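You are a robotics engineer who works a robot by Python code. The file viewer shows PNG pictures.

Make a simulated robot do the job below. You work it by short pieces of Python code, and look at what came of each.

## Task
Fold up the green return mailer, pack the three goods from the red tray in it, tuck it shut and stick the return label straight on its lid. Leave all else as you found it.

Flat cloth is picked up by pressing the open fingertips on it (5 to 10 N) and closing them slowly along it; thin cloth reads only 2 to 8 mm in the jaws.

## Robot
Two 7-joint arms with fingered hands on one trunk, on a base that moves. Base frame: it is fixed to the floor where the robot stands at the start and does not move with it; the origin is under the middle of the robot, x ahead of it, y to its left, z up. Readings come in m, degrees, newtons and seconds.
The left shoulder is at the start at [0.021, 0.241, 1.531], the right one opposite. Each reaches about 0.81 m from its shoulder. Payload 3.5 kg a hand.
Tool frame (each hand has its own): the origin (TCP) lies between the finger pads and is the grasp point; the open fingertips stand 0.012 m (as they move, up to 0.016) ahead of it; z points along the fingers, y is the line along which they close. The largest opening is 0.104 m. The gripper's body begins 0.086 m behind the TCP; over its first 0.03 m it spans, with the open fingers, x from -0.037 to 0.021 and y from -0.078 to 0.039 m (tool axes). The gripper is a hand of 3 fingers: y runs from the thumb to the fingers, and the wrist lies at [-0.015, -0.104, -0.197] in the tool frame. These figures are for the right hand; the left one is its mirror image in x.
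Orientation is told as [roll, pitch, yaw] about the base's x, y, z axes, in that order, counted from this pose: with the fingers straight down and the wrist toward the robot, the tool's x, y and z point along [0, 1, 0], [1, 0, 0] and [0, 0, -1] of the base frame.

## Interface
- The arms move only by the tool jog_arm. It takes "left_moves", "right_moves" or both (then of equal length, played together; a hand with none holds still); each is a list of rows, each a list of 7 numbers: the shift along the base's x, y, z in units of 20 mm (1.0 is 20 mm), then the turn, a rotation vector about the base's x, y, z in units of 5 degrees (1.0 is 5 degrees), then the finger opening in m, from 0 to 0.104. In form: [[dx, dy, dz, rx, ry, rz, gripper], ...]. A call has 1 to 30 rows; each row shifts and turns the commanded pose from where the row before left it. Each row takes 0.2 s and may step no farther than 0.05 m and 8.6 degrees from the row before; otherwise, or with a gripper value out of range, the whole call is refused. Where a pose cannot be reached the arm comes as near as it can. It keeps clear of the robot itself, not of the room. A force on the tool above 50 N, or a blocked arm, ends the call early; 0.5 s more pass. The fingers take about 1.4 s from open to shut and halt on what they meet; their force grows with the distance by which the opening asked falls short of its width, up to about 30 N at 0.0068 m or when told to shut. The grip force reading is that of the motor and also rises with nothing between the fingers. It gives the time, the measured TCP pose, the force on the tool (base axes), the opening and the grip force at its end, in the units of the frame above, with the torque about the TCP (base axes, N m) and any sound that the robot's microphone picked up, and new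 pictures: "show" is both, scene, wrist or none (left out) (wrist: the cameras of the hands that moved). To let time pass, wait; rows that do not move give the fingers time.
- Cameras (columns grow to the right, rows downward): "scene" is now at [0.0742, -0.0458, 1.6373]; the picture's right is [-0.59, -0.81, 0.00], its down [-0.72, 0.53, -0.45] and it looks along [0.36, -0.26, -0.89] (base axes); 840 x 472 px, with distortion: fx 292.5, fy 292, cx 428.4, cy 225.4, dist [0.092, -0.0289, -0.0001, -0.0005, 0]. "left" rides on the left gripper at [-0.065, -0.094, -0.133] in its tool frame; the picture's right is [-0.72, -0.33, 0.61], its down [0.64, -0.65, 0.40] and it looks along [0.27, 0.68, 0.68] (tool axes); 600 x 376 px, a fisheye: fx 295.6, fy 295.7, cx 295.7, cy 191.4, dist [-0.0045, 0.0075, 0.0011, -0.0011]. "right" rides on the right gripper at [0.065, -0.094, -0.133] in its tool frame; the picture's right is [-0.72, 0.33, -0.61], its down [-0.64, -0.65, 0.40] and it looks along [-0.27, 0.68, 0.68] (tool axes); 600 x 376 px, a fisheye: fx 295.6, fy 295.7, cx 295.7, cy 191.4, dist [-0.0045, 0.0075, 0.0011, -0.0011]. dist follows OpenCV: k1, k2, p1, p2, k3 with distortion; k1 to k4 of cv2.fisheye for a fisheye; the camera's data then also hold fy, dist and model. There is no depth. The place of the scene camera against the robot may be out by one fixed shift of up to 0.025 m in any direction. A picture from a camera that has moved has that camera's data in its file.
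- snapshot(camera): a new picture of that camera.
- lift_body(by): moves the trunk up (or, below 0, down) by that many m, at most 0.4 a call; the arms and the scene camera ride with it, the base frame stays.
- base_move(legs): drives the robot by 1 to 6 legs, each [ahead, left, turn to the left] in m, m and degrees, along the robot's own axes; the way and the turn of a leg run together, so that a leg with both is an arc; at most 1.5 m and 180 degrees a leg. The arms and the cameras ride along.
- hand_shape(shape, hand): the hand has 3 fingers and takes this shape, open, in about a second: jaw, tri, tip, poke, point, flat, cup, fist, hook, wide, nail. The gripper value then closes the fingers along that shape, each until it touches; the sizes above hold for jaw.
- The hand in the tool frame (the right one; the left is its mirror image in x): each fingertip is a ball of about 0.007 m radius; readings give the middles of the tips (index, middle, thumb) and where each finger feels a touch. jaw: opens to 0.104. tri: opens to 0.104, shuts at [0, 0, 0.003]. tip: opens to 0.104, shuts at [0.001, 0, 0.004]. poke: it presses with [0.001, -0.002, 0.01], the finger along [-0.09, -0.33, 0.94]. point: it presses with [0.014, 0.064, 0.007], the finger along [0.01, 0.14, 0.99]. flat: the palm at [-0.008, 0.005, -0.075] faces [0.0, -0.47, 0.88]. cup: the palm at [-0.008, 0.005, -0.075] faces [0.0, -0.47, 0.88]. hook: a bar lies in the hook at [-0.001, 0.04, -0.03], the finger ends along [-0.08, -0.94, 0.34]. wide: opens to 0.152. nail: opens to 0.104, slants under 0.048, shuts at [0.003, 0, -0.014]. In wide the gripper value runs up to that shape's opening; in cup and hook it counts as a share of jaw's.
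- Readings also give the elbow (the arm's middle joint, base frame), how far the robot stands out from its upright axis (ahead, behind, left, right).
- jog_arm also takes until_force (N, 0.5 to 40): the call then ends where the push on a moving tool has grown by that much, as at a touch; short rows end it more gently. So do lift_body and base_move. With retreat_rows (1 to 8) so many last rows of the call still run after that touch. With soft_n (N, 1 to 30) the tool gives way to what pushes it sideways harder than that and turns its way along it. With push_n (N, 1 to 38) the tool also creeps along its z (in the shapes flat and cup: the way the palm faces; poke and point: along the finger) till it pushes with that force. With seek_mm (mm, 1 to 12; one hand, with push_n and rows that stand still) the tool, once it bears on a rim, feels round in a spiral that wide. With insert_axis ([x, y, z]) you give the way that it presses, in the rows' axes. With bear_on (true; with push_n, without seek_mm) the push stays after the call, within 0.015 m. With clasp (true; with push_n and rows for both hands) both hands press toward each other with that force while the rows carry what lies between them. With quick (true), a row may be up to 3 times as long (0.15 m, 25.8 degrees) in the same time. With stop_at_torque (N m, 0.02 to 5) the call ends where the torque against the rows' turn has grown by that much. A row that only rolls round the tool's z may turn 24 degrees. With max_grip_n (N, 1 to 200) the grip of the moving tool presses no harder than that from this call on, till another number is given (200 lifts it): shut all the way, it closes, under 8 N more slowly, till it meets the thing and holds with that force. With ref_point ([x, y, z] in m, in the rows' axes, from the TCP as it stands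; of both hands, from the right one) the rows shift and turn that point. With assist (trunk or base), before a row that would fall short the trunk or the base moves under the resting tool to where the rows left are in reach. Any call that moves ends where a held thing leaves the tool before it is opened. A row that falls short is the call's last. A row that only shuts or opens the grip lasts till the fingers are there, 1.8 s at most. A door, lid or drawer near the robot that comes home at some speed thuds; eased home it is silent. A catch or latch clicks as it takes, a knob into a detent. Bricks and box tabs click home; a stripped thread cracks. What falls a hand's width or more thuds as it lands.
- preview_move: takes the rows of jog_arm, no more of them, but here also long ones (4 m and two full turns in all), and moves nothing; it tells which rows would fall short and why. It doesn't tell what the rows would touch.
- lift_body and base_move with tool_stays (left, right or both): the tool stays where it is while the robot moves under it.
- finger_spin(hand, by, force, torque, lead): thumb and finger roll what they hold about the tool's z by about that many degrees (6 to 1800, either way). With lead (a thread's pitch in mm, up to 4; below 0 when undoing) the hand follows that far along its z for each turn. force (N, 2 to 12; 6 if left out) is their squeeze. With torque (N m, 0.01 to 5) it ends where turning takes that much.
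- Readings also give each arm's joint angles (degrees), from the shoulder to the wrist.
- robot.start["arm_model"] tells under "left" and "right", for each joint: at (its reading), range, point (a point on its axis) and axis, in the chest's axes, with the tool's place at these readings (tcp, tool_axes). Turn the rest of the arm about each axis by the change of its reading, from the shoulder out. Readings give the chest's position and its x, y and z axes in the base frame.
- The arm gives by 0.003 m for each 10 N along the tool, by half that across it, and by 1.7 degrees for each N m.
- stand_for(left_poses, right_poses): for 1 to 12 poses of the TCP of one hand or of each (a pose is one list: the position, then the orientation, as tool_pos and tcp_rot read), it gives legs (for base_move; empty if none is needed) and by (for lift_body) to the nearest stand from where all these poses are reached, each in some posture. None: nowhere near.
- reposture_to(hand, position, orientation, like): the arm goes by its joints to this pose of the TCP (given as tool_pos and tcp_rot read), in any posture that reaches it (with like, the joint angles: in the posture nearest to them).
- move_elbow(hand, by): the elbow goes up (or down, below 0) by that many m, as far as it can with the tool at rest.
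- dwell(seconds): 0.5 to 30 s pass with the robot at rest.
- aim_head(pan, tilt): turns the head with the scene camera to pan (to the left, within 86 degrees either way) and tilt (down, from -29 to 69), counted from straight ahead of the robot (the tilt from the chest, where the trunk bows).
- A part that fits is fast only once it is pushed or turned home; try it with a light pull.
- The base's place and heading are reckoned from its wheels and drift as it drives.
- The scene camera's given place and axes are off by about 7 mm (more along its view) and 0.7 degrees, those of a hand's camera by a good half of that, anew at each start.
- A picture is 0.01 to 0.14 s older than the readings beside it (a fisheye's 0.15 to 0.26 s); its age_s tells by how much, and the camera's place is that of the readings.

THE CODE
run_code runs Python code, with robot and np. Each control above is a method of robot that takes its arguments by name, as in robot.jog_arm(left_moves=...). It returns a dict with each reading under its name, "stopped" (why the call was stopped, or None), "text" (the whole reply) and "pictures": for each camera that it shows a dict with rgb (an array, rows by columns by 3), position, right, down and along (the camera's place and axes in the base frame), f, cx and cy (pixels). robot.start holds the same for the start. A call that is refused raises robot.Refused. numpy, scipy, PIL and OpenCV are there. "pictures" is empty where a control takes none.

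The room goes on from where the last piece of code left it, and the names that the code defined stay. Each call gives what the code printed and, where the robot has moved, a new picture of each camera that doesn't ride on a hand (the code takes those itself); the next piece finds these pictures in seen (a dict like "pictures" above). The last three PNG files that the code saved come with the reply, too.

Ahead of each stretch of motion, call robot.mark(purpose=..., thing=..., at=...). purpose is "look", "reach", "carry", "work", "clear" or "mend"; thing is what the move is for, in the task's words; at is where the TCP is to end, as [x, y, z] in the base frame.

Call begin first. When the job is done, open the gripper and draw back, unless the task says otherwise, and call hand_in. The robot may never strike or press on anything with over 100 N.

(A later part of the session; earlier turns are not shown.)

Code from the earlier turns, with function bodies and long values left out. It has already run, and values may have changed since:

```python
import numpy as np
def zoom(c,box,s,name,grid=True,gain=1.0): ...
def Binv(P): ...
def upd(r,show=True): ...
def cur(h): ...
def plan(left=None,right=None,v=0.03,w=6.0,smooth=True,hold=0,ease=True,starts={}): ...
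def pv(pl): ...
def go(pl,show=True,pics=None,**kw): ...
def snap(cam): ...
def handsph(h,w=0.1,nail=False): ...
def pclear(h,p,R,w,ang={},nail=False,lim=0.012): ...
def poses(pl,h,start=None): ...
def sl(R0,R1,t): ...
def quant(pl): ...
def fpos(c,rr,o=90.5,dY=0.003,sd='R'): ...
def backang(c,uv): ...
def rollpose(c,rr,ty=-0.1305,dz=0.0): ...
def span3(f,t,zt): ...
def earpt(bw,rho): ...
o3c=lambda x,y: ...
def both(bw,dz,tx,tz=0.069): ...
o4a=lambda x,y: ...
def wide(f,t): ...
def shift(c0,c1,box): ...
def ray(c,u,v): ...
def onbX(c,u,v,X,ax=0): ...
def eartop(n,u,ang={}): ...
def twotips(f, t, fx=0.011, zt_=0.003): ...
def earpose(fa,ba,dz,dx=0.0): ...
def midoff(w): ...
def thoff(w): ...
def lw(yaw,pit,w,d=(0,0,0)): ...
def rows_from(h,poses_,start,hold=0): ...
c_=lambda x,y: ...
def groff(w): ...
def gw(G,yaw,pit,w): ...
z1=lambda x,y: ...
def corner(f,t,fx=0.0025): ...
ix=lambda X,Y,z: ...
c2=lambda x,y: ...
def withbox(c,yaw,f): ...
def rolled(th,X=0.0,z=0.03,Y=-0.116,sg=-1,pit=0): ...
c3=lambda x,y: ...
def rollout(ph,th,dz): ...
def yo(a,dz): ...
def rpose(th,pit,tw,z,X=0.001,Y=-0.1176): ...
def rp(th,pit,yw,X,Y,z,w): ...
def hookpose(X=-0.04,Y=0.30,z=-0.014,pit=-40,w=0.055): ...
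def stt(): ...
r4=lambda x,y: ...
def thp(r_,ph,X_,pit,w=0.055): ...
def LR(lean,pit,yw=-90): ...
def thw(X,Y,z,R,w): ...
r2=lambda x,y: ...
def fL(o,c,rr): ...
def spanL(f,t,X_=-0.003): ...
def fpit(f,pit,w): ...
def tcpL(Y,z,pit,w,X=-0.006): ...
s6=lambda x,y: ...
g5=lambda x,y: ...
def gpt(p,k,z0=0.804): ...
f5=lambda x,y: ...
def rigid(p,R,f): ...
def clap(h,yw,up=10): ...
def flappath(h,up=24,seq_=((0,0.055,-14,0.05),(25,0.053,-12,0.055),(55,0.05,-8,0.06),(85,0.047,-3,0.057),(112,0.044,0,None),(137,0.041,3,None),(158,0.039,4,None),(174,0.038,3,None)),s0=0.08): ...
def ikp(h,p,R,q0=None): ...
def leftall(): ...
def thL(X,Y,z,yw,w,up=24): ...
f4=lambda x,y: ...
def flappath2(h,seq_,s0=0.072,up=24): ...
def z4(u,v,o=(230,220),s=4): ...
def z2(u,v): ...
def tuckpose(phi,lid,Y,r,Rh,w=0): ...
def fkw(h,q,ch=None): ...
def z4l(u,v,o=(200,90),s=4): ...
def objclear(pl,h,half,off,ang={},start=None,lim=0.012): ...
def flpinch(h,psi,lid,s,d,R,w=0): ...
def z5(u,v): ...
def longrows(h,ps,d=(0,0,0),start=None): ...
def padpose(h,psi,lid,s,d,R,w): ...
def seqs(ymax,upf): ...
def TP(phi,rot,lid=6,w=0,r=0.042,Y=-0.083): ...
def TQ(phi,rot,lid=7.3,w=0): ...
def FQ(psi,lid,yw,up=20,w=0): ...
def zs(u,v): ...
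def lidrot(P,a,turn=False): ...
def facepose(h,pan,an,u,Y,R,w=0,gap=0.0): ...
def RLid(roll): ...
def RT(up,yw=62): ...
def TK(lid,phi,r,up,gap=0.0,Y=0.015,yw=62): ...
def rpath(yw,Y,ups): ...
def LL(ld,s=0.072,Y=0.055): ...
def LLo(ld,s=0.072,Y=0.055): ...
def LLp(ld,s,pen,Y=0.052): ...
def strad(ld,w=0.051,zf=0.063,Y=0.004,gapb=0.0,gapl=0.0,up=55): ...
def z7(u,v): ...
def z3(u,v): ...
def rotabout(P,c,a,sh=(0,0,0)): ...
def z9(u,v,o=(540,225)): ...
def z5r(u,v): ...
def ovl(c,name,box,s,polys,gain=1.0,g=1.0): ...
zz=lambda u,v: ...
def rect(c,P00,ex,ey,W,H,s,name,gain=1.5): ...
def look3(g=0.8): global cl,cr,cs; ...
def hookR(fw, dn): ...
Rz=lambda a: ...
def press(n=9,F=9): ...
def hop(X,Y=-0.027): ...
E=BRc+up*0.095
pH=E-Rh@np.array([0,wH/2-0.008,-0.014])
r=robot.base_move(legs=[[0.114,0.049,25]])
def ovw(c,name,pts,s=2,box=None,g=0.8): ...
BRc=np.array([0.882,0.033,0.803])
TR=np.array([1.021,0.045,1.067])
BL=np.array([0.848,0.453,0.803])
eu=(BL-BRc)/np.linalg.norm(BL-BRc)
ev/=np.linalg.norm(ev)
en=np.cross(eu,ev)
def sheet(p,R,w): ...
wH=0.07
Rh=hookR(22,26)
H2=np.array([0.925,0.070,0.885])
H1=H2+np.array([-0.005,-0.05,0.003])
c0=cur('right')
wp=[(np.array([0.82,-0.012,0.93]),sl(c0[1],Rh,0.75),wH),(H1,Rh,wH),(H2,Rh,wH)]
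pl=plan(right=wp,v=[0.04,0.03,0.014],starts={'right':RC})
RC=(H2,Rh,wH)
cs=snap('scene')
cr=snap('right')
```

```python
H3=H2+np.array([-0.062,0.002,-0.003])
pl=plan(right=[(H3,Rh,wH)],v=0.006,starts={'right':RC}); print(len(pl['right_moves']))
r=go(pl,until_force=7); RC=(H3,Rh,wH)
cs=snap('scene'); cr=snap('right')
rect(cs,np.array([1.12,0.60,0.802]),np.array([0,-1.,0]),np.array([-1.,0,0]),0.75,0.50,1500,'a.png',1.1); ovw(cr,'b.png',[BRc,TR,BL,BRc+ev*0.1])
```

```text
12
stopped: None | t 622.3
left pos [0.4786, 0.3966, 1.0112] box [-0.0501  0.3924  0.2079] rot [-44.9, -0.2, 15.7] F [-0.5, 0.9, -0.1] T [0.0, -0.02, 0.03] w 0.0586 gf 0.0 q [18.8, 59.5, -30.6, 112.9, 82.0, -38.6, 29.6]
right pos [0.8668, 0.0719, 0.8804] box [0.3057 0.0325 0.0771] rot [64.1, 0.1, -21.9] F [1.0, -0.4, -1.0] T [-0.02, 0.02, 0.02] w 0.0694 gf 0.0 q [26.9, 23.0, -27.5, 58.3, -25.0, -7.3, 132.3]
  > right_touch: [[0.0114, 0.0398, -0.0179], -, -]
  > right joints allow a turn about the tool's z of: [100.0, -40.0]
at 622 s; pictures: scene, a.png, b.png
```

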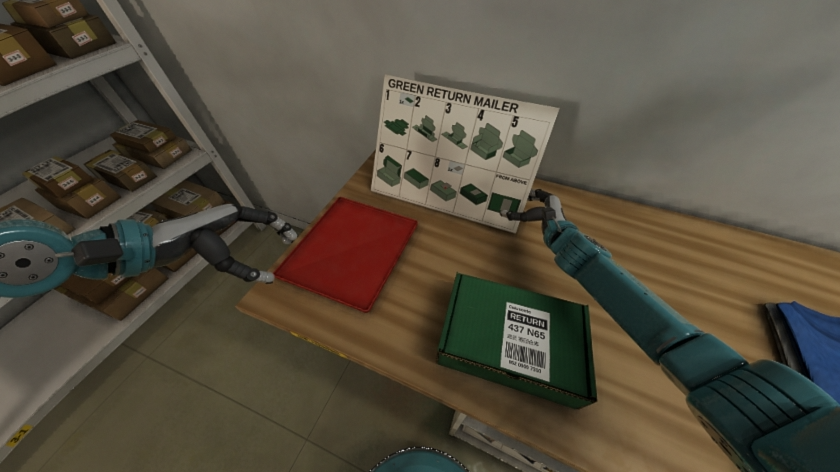

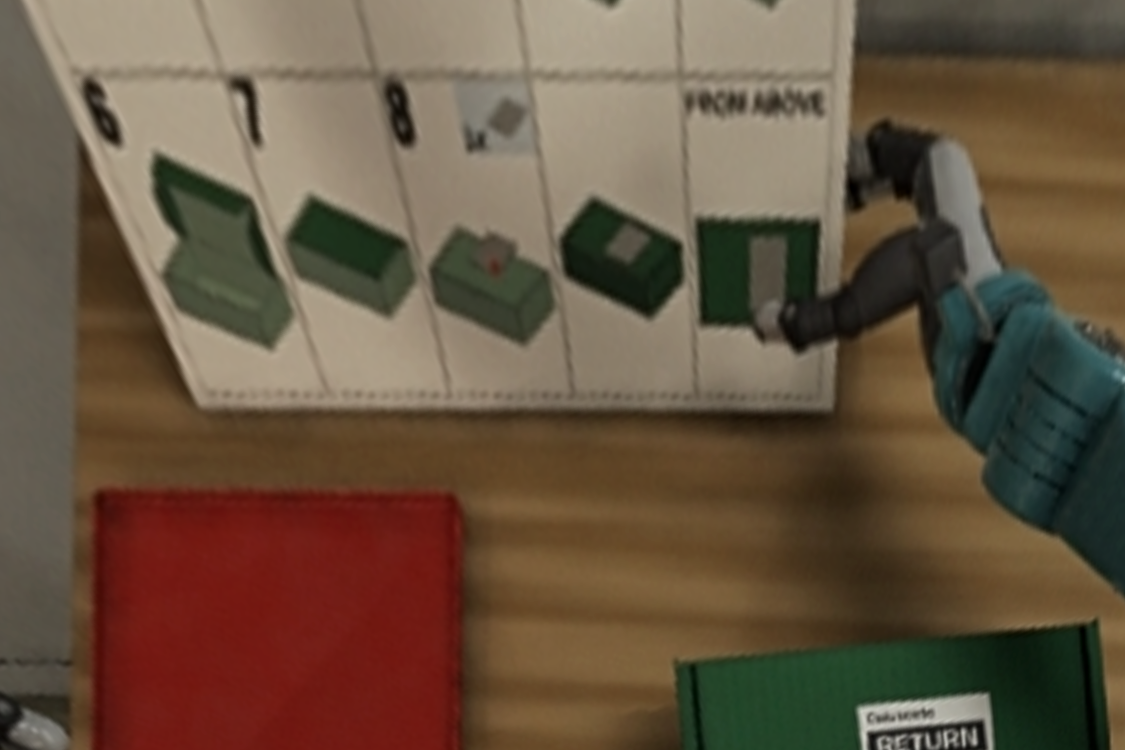

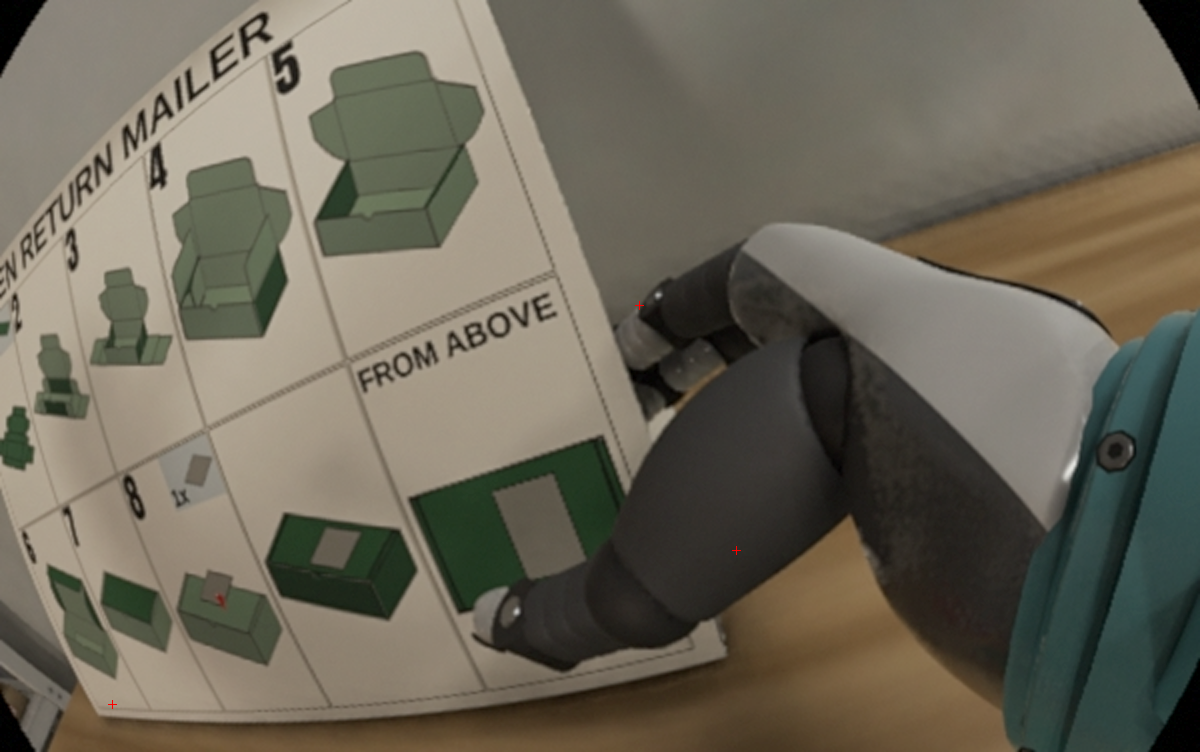

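```python
H4=H3+np.array([-0.014,-0.002,-0.001])
BRc=np.array([0.833,0.040,0.803]); BL=np.array([0.849,0.463,0.803])
eu=(BL-BRc)/np.linalg.norm(BL-BRc); bk=np.cross(eu,[0,0,1]); ev=np.cos(np.radians(28))*np.array([0,0,1.])+np.sin(np.radians(28))*bk; en=np.cross(eu,ev)
RE=(np.array([0.62,-0.16,1.03]),hookR(40,26),0.08)
wp=[(H4,Rh,wH),(H4+np.array([0.008,-0.016,0.001]),Rh,wH),(H4+np.array([0.006,-0.06,0.006]),Rh,wH),(np.array([0.79,-0.06,0.94]),sl(Rh,RE[1],0.3),0.074),RE]
pl=quant(plan(right=wp,v=[0.005,0.008,0.018,0.03,0.04],starts={'right':RC})); pv(pl)
for i,(p,R,g) in enumerate(poses(pl,'right',RC)): print(i,p.round(3),sheet(p,R,g)[:2],{k:v for k,v in pclear('right',p,R,g,lim=0.04).items() if k!='board'})
```

```text
18 rows: every row is in reach
right fingertips at the last pose, as now bent (base frame): [[0.658, -0.182, 1.032], [0.653, -0.188, 1.016], [0.591, -0.13, 1.027]]
0 [0.859 0.072 0.882] (0.0009, 47) {'back': (0.0392, 0), 'lid': (0.0384, 0)}
1 [0.852 0.071 0.881] (-0.0036, 48) {'back': (0.0359, 0), 'lid': (0.0349, 0)}
2 [0.849 0.07  0.881] (-0.0062, 48) {'back': (0.0345, 0), 'lid': (0.0333, 0), 'topR': (0.0397, 0)}
3 [0.85  0.068 0.881] (-0.0052, 48) {'back': (0.0349, 0), 'lid': (0.0337, 0), 'topR': (0.0392, 0)}
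4 [0.855 0.061 0.882] (0.0019, 49) {'back': (0.0371, 0), 'lid': (0.036, 0), 'topR': (0.0392, 0)}
5 [0.857 0.051 0.882] (0.0058, 49) {'back': (0.038, 0), 'lid': (0.037, 0), 'outR': (0.0395, 0), 'topR': (0.0382, 0)}
6 [0.856 0.034 0.884] (0.0122, 50) {'back': (0.0385, 0), 'lid': (0.0378, 0), 'outR': (0.0379, 0), 'topR': (0.0378, 0)}
7 [0.855 0.014 0.886] (0.029, 50) {}
8 [ 0.85  -0.004  0.893] (0.0468, 50) {}
9 [ 0.834 -0.023  0.907] (0.0682, 50) {}
10 [ 0.812 -0.042  0.924] (0.0958, 50) {}
11 [ 0.789 -0.061  0.941] (0.1265, 50) {}
12 [ 0.765 -0.079  0.956] (0.1589, 50) {}
13 [ 0.738 -0.097  0.972] (0.1941, 50) {}
14 [ 0.708 -0.116  0.988] (0.2318, 50) {}
15 [ 0.675 -0.133  1.004] (0.2722, 50) {}
16 [ 0.639 -0.151  1.021] (0.3151, 50) {}
17 [ 0.62 -0.16  1.03] (0.3374, 50) {}
at 622 s; pictures: scene
```

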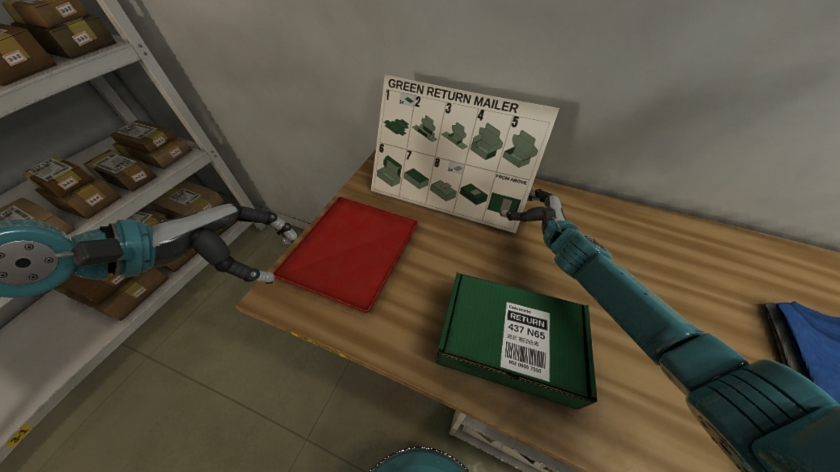

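```python
robot.mark(purpose='clear',thing='instruction board',at=RE[0].tolist())
r=go(pl); RC=RE
cs=snap('scene'); cr=snap('right'); cl=snap('left')
rect(cs,np.array([1.12,0.60,0.802]),np.array([0,-1.,0]),np.array([-1.,0,0]),0.75,0.50,1500,'a.png',1.1)
zoom(cs,(420,250,620,420),6,'b.png',grid=False,gain=1.3)
ovw(cl,'c.png',[])
```

```text
stopped: None | t 627.1
left pos [0.4786, 0.3967, 1.0113] box [-0.0501  0.3925  0.208 ] rot [-44.9, -0.2, 15.7] F [0.1, 0.3, -0.6] T [-0.01, -0.03, -0.02] w 0.0586 gf 0.1 q [18.8, 59.5, -30.7, 112.8, 82.0, -38.6, 29.5]
right pos [0.6209, -0.1588, 1.0271] box [ 0.0391 -0.1739  0.2238] rot [64.0, -0.1, -39.9] F [-0.6, -0.2, -0.2] T [0.01, 0.01, 0.01] w 0.0796 gf 0.2 q [-55.2, 31.8, 19.0, 141.5, -27.5, -31.7, 140.5]
  > right joints allow a turn about the tool's z of: [0.0, -280.0]
at 627 s; pictures: scene, a.png, b.png, c.png
```

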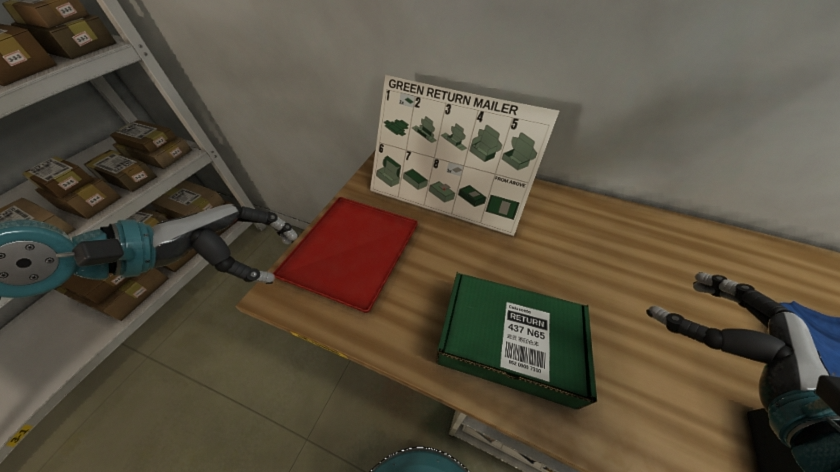

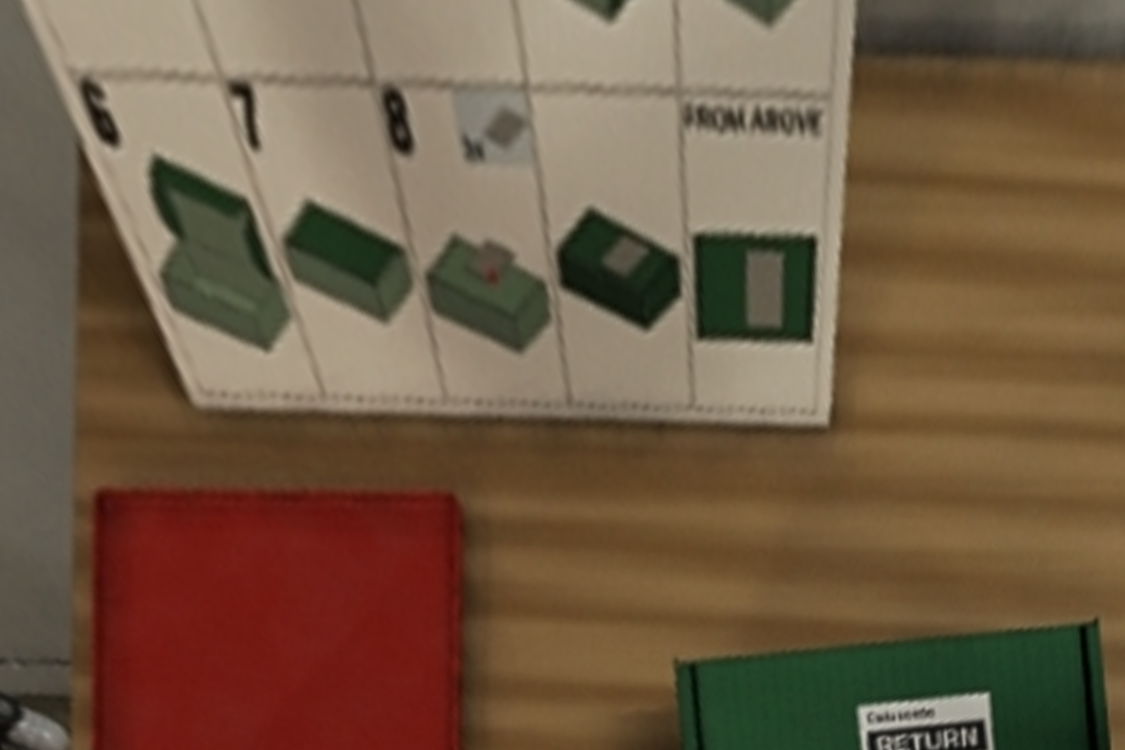

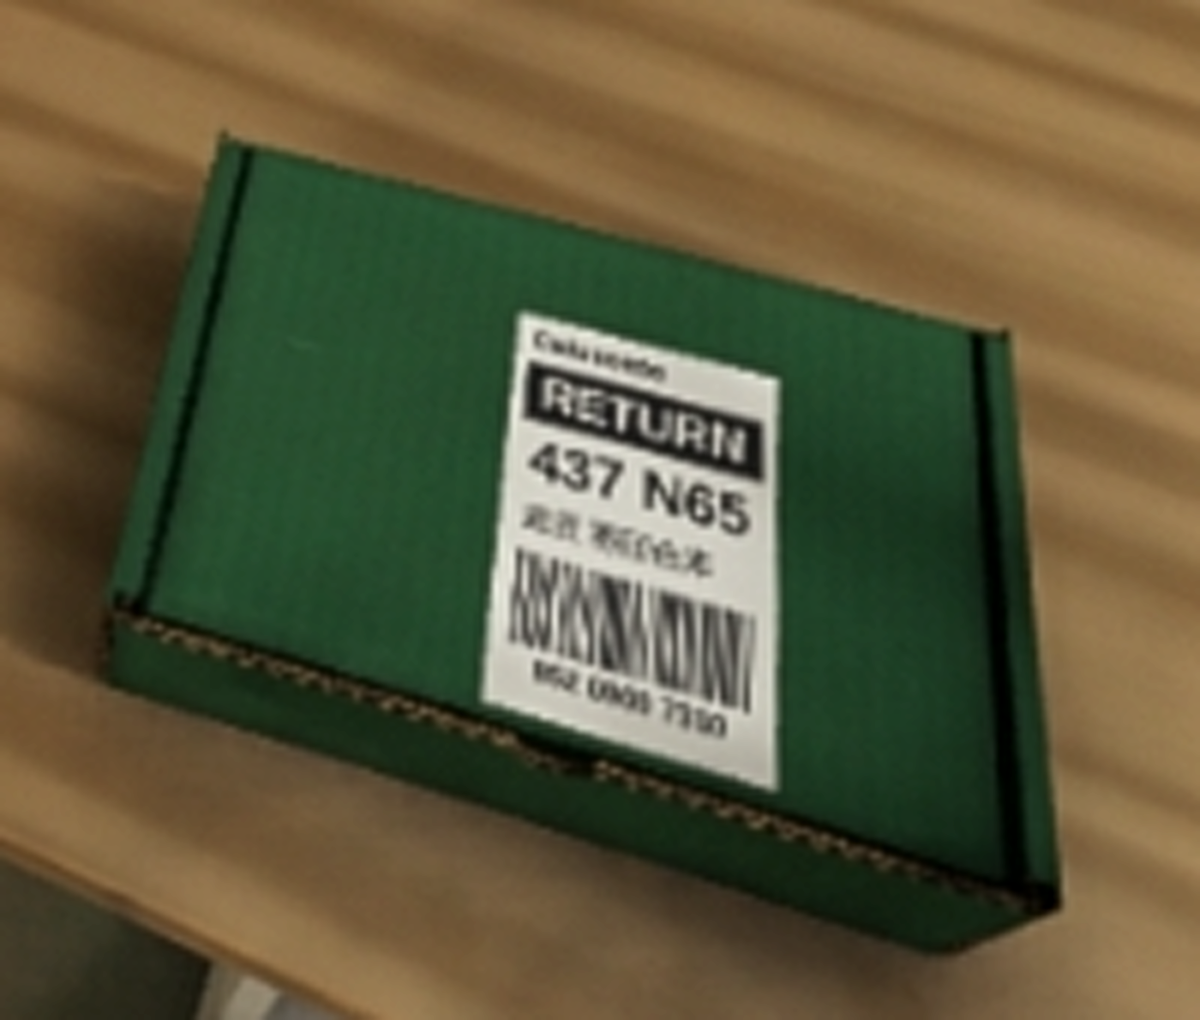

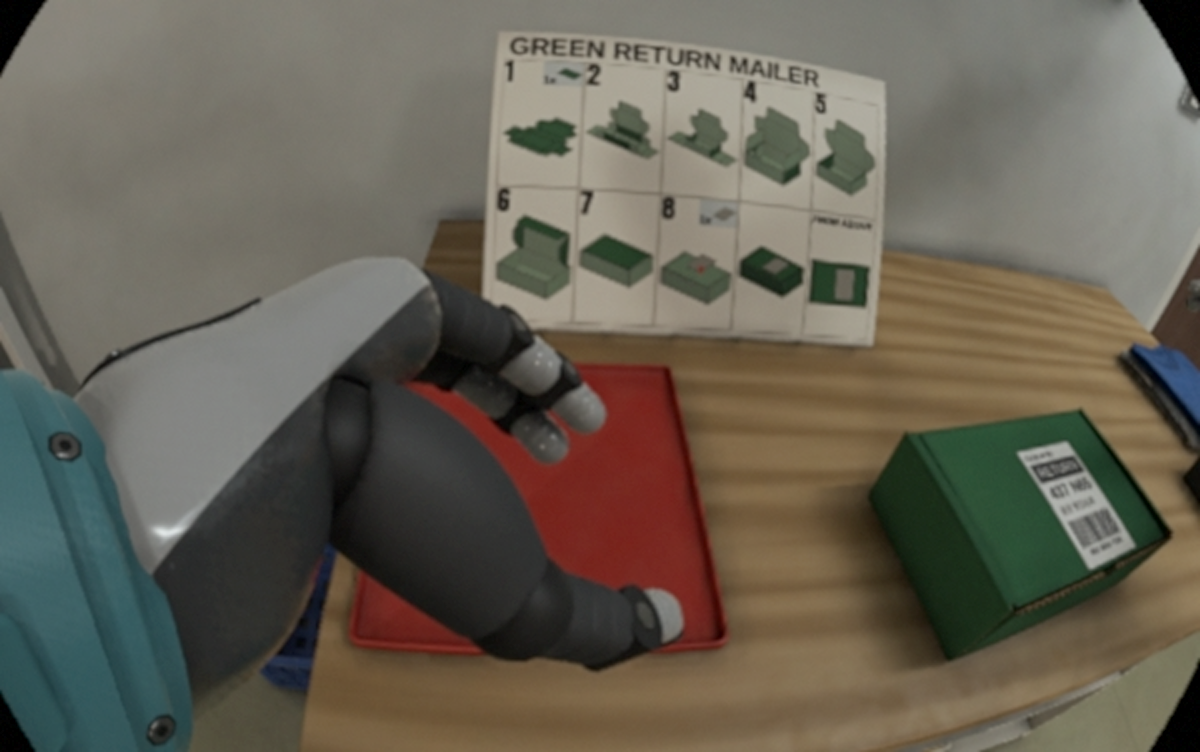

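Request:
hand_in()

```text
Handed in.
```

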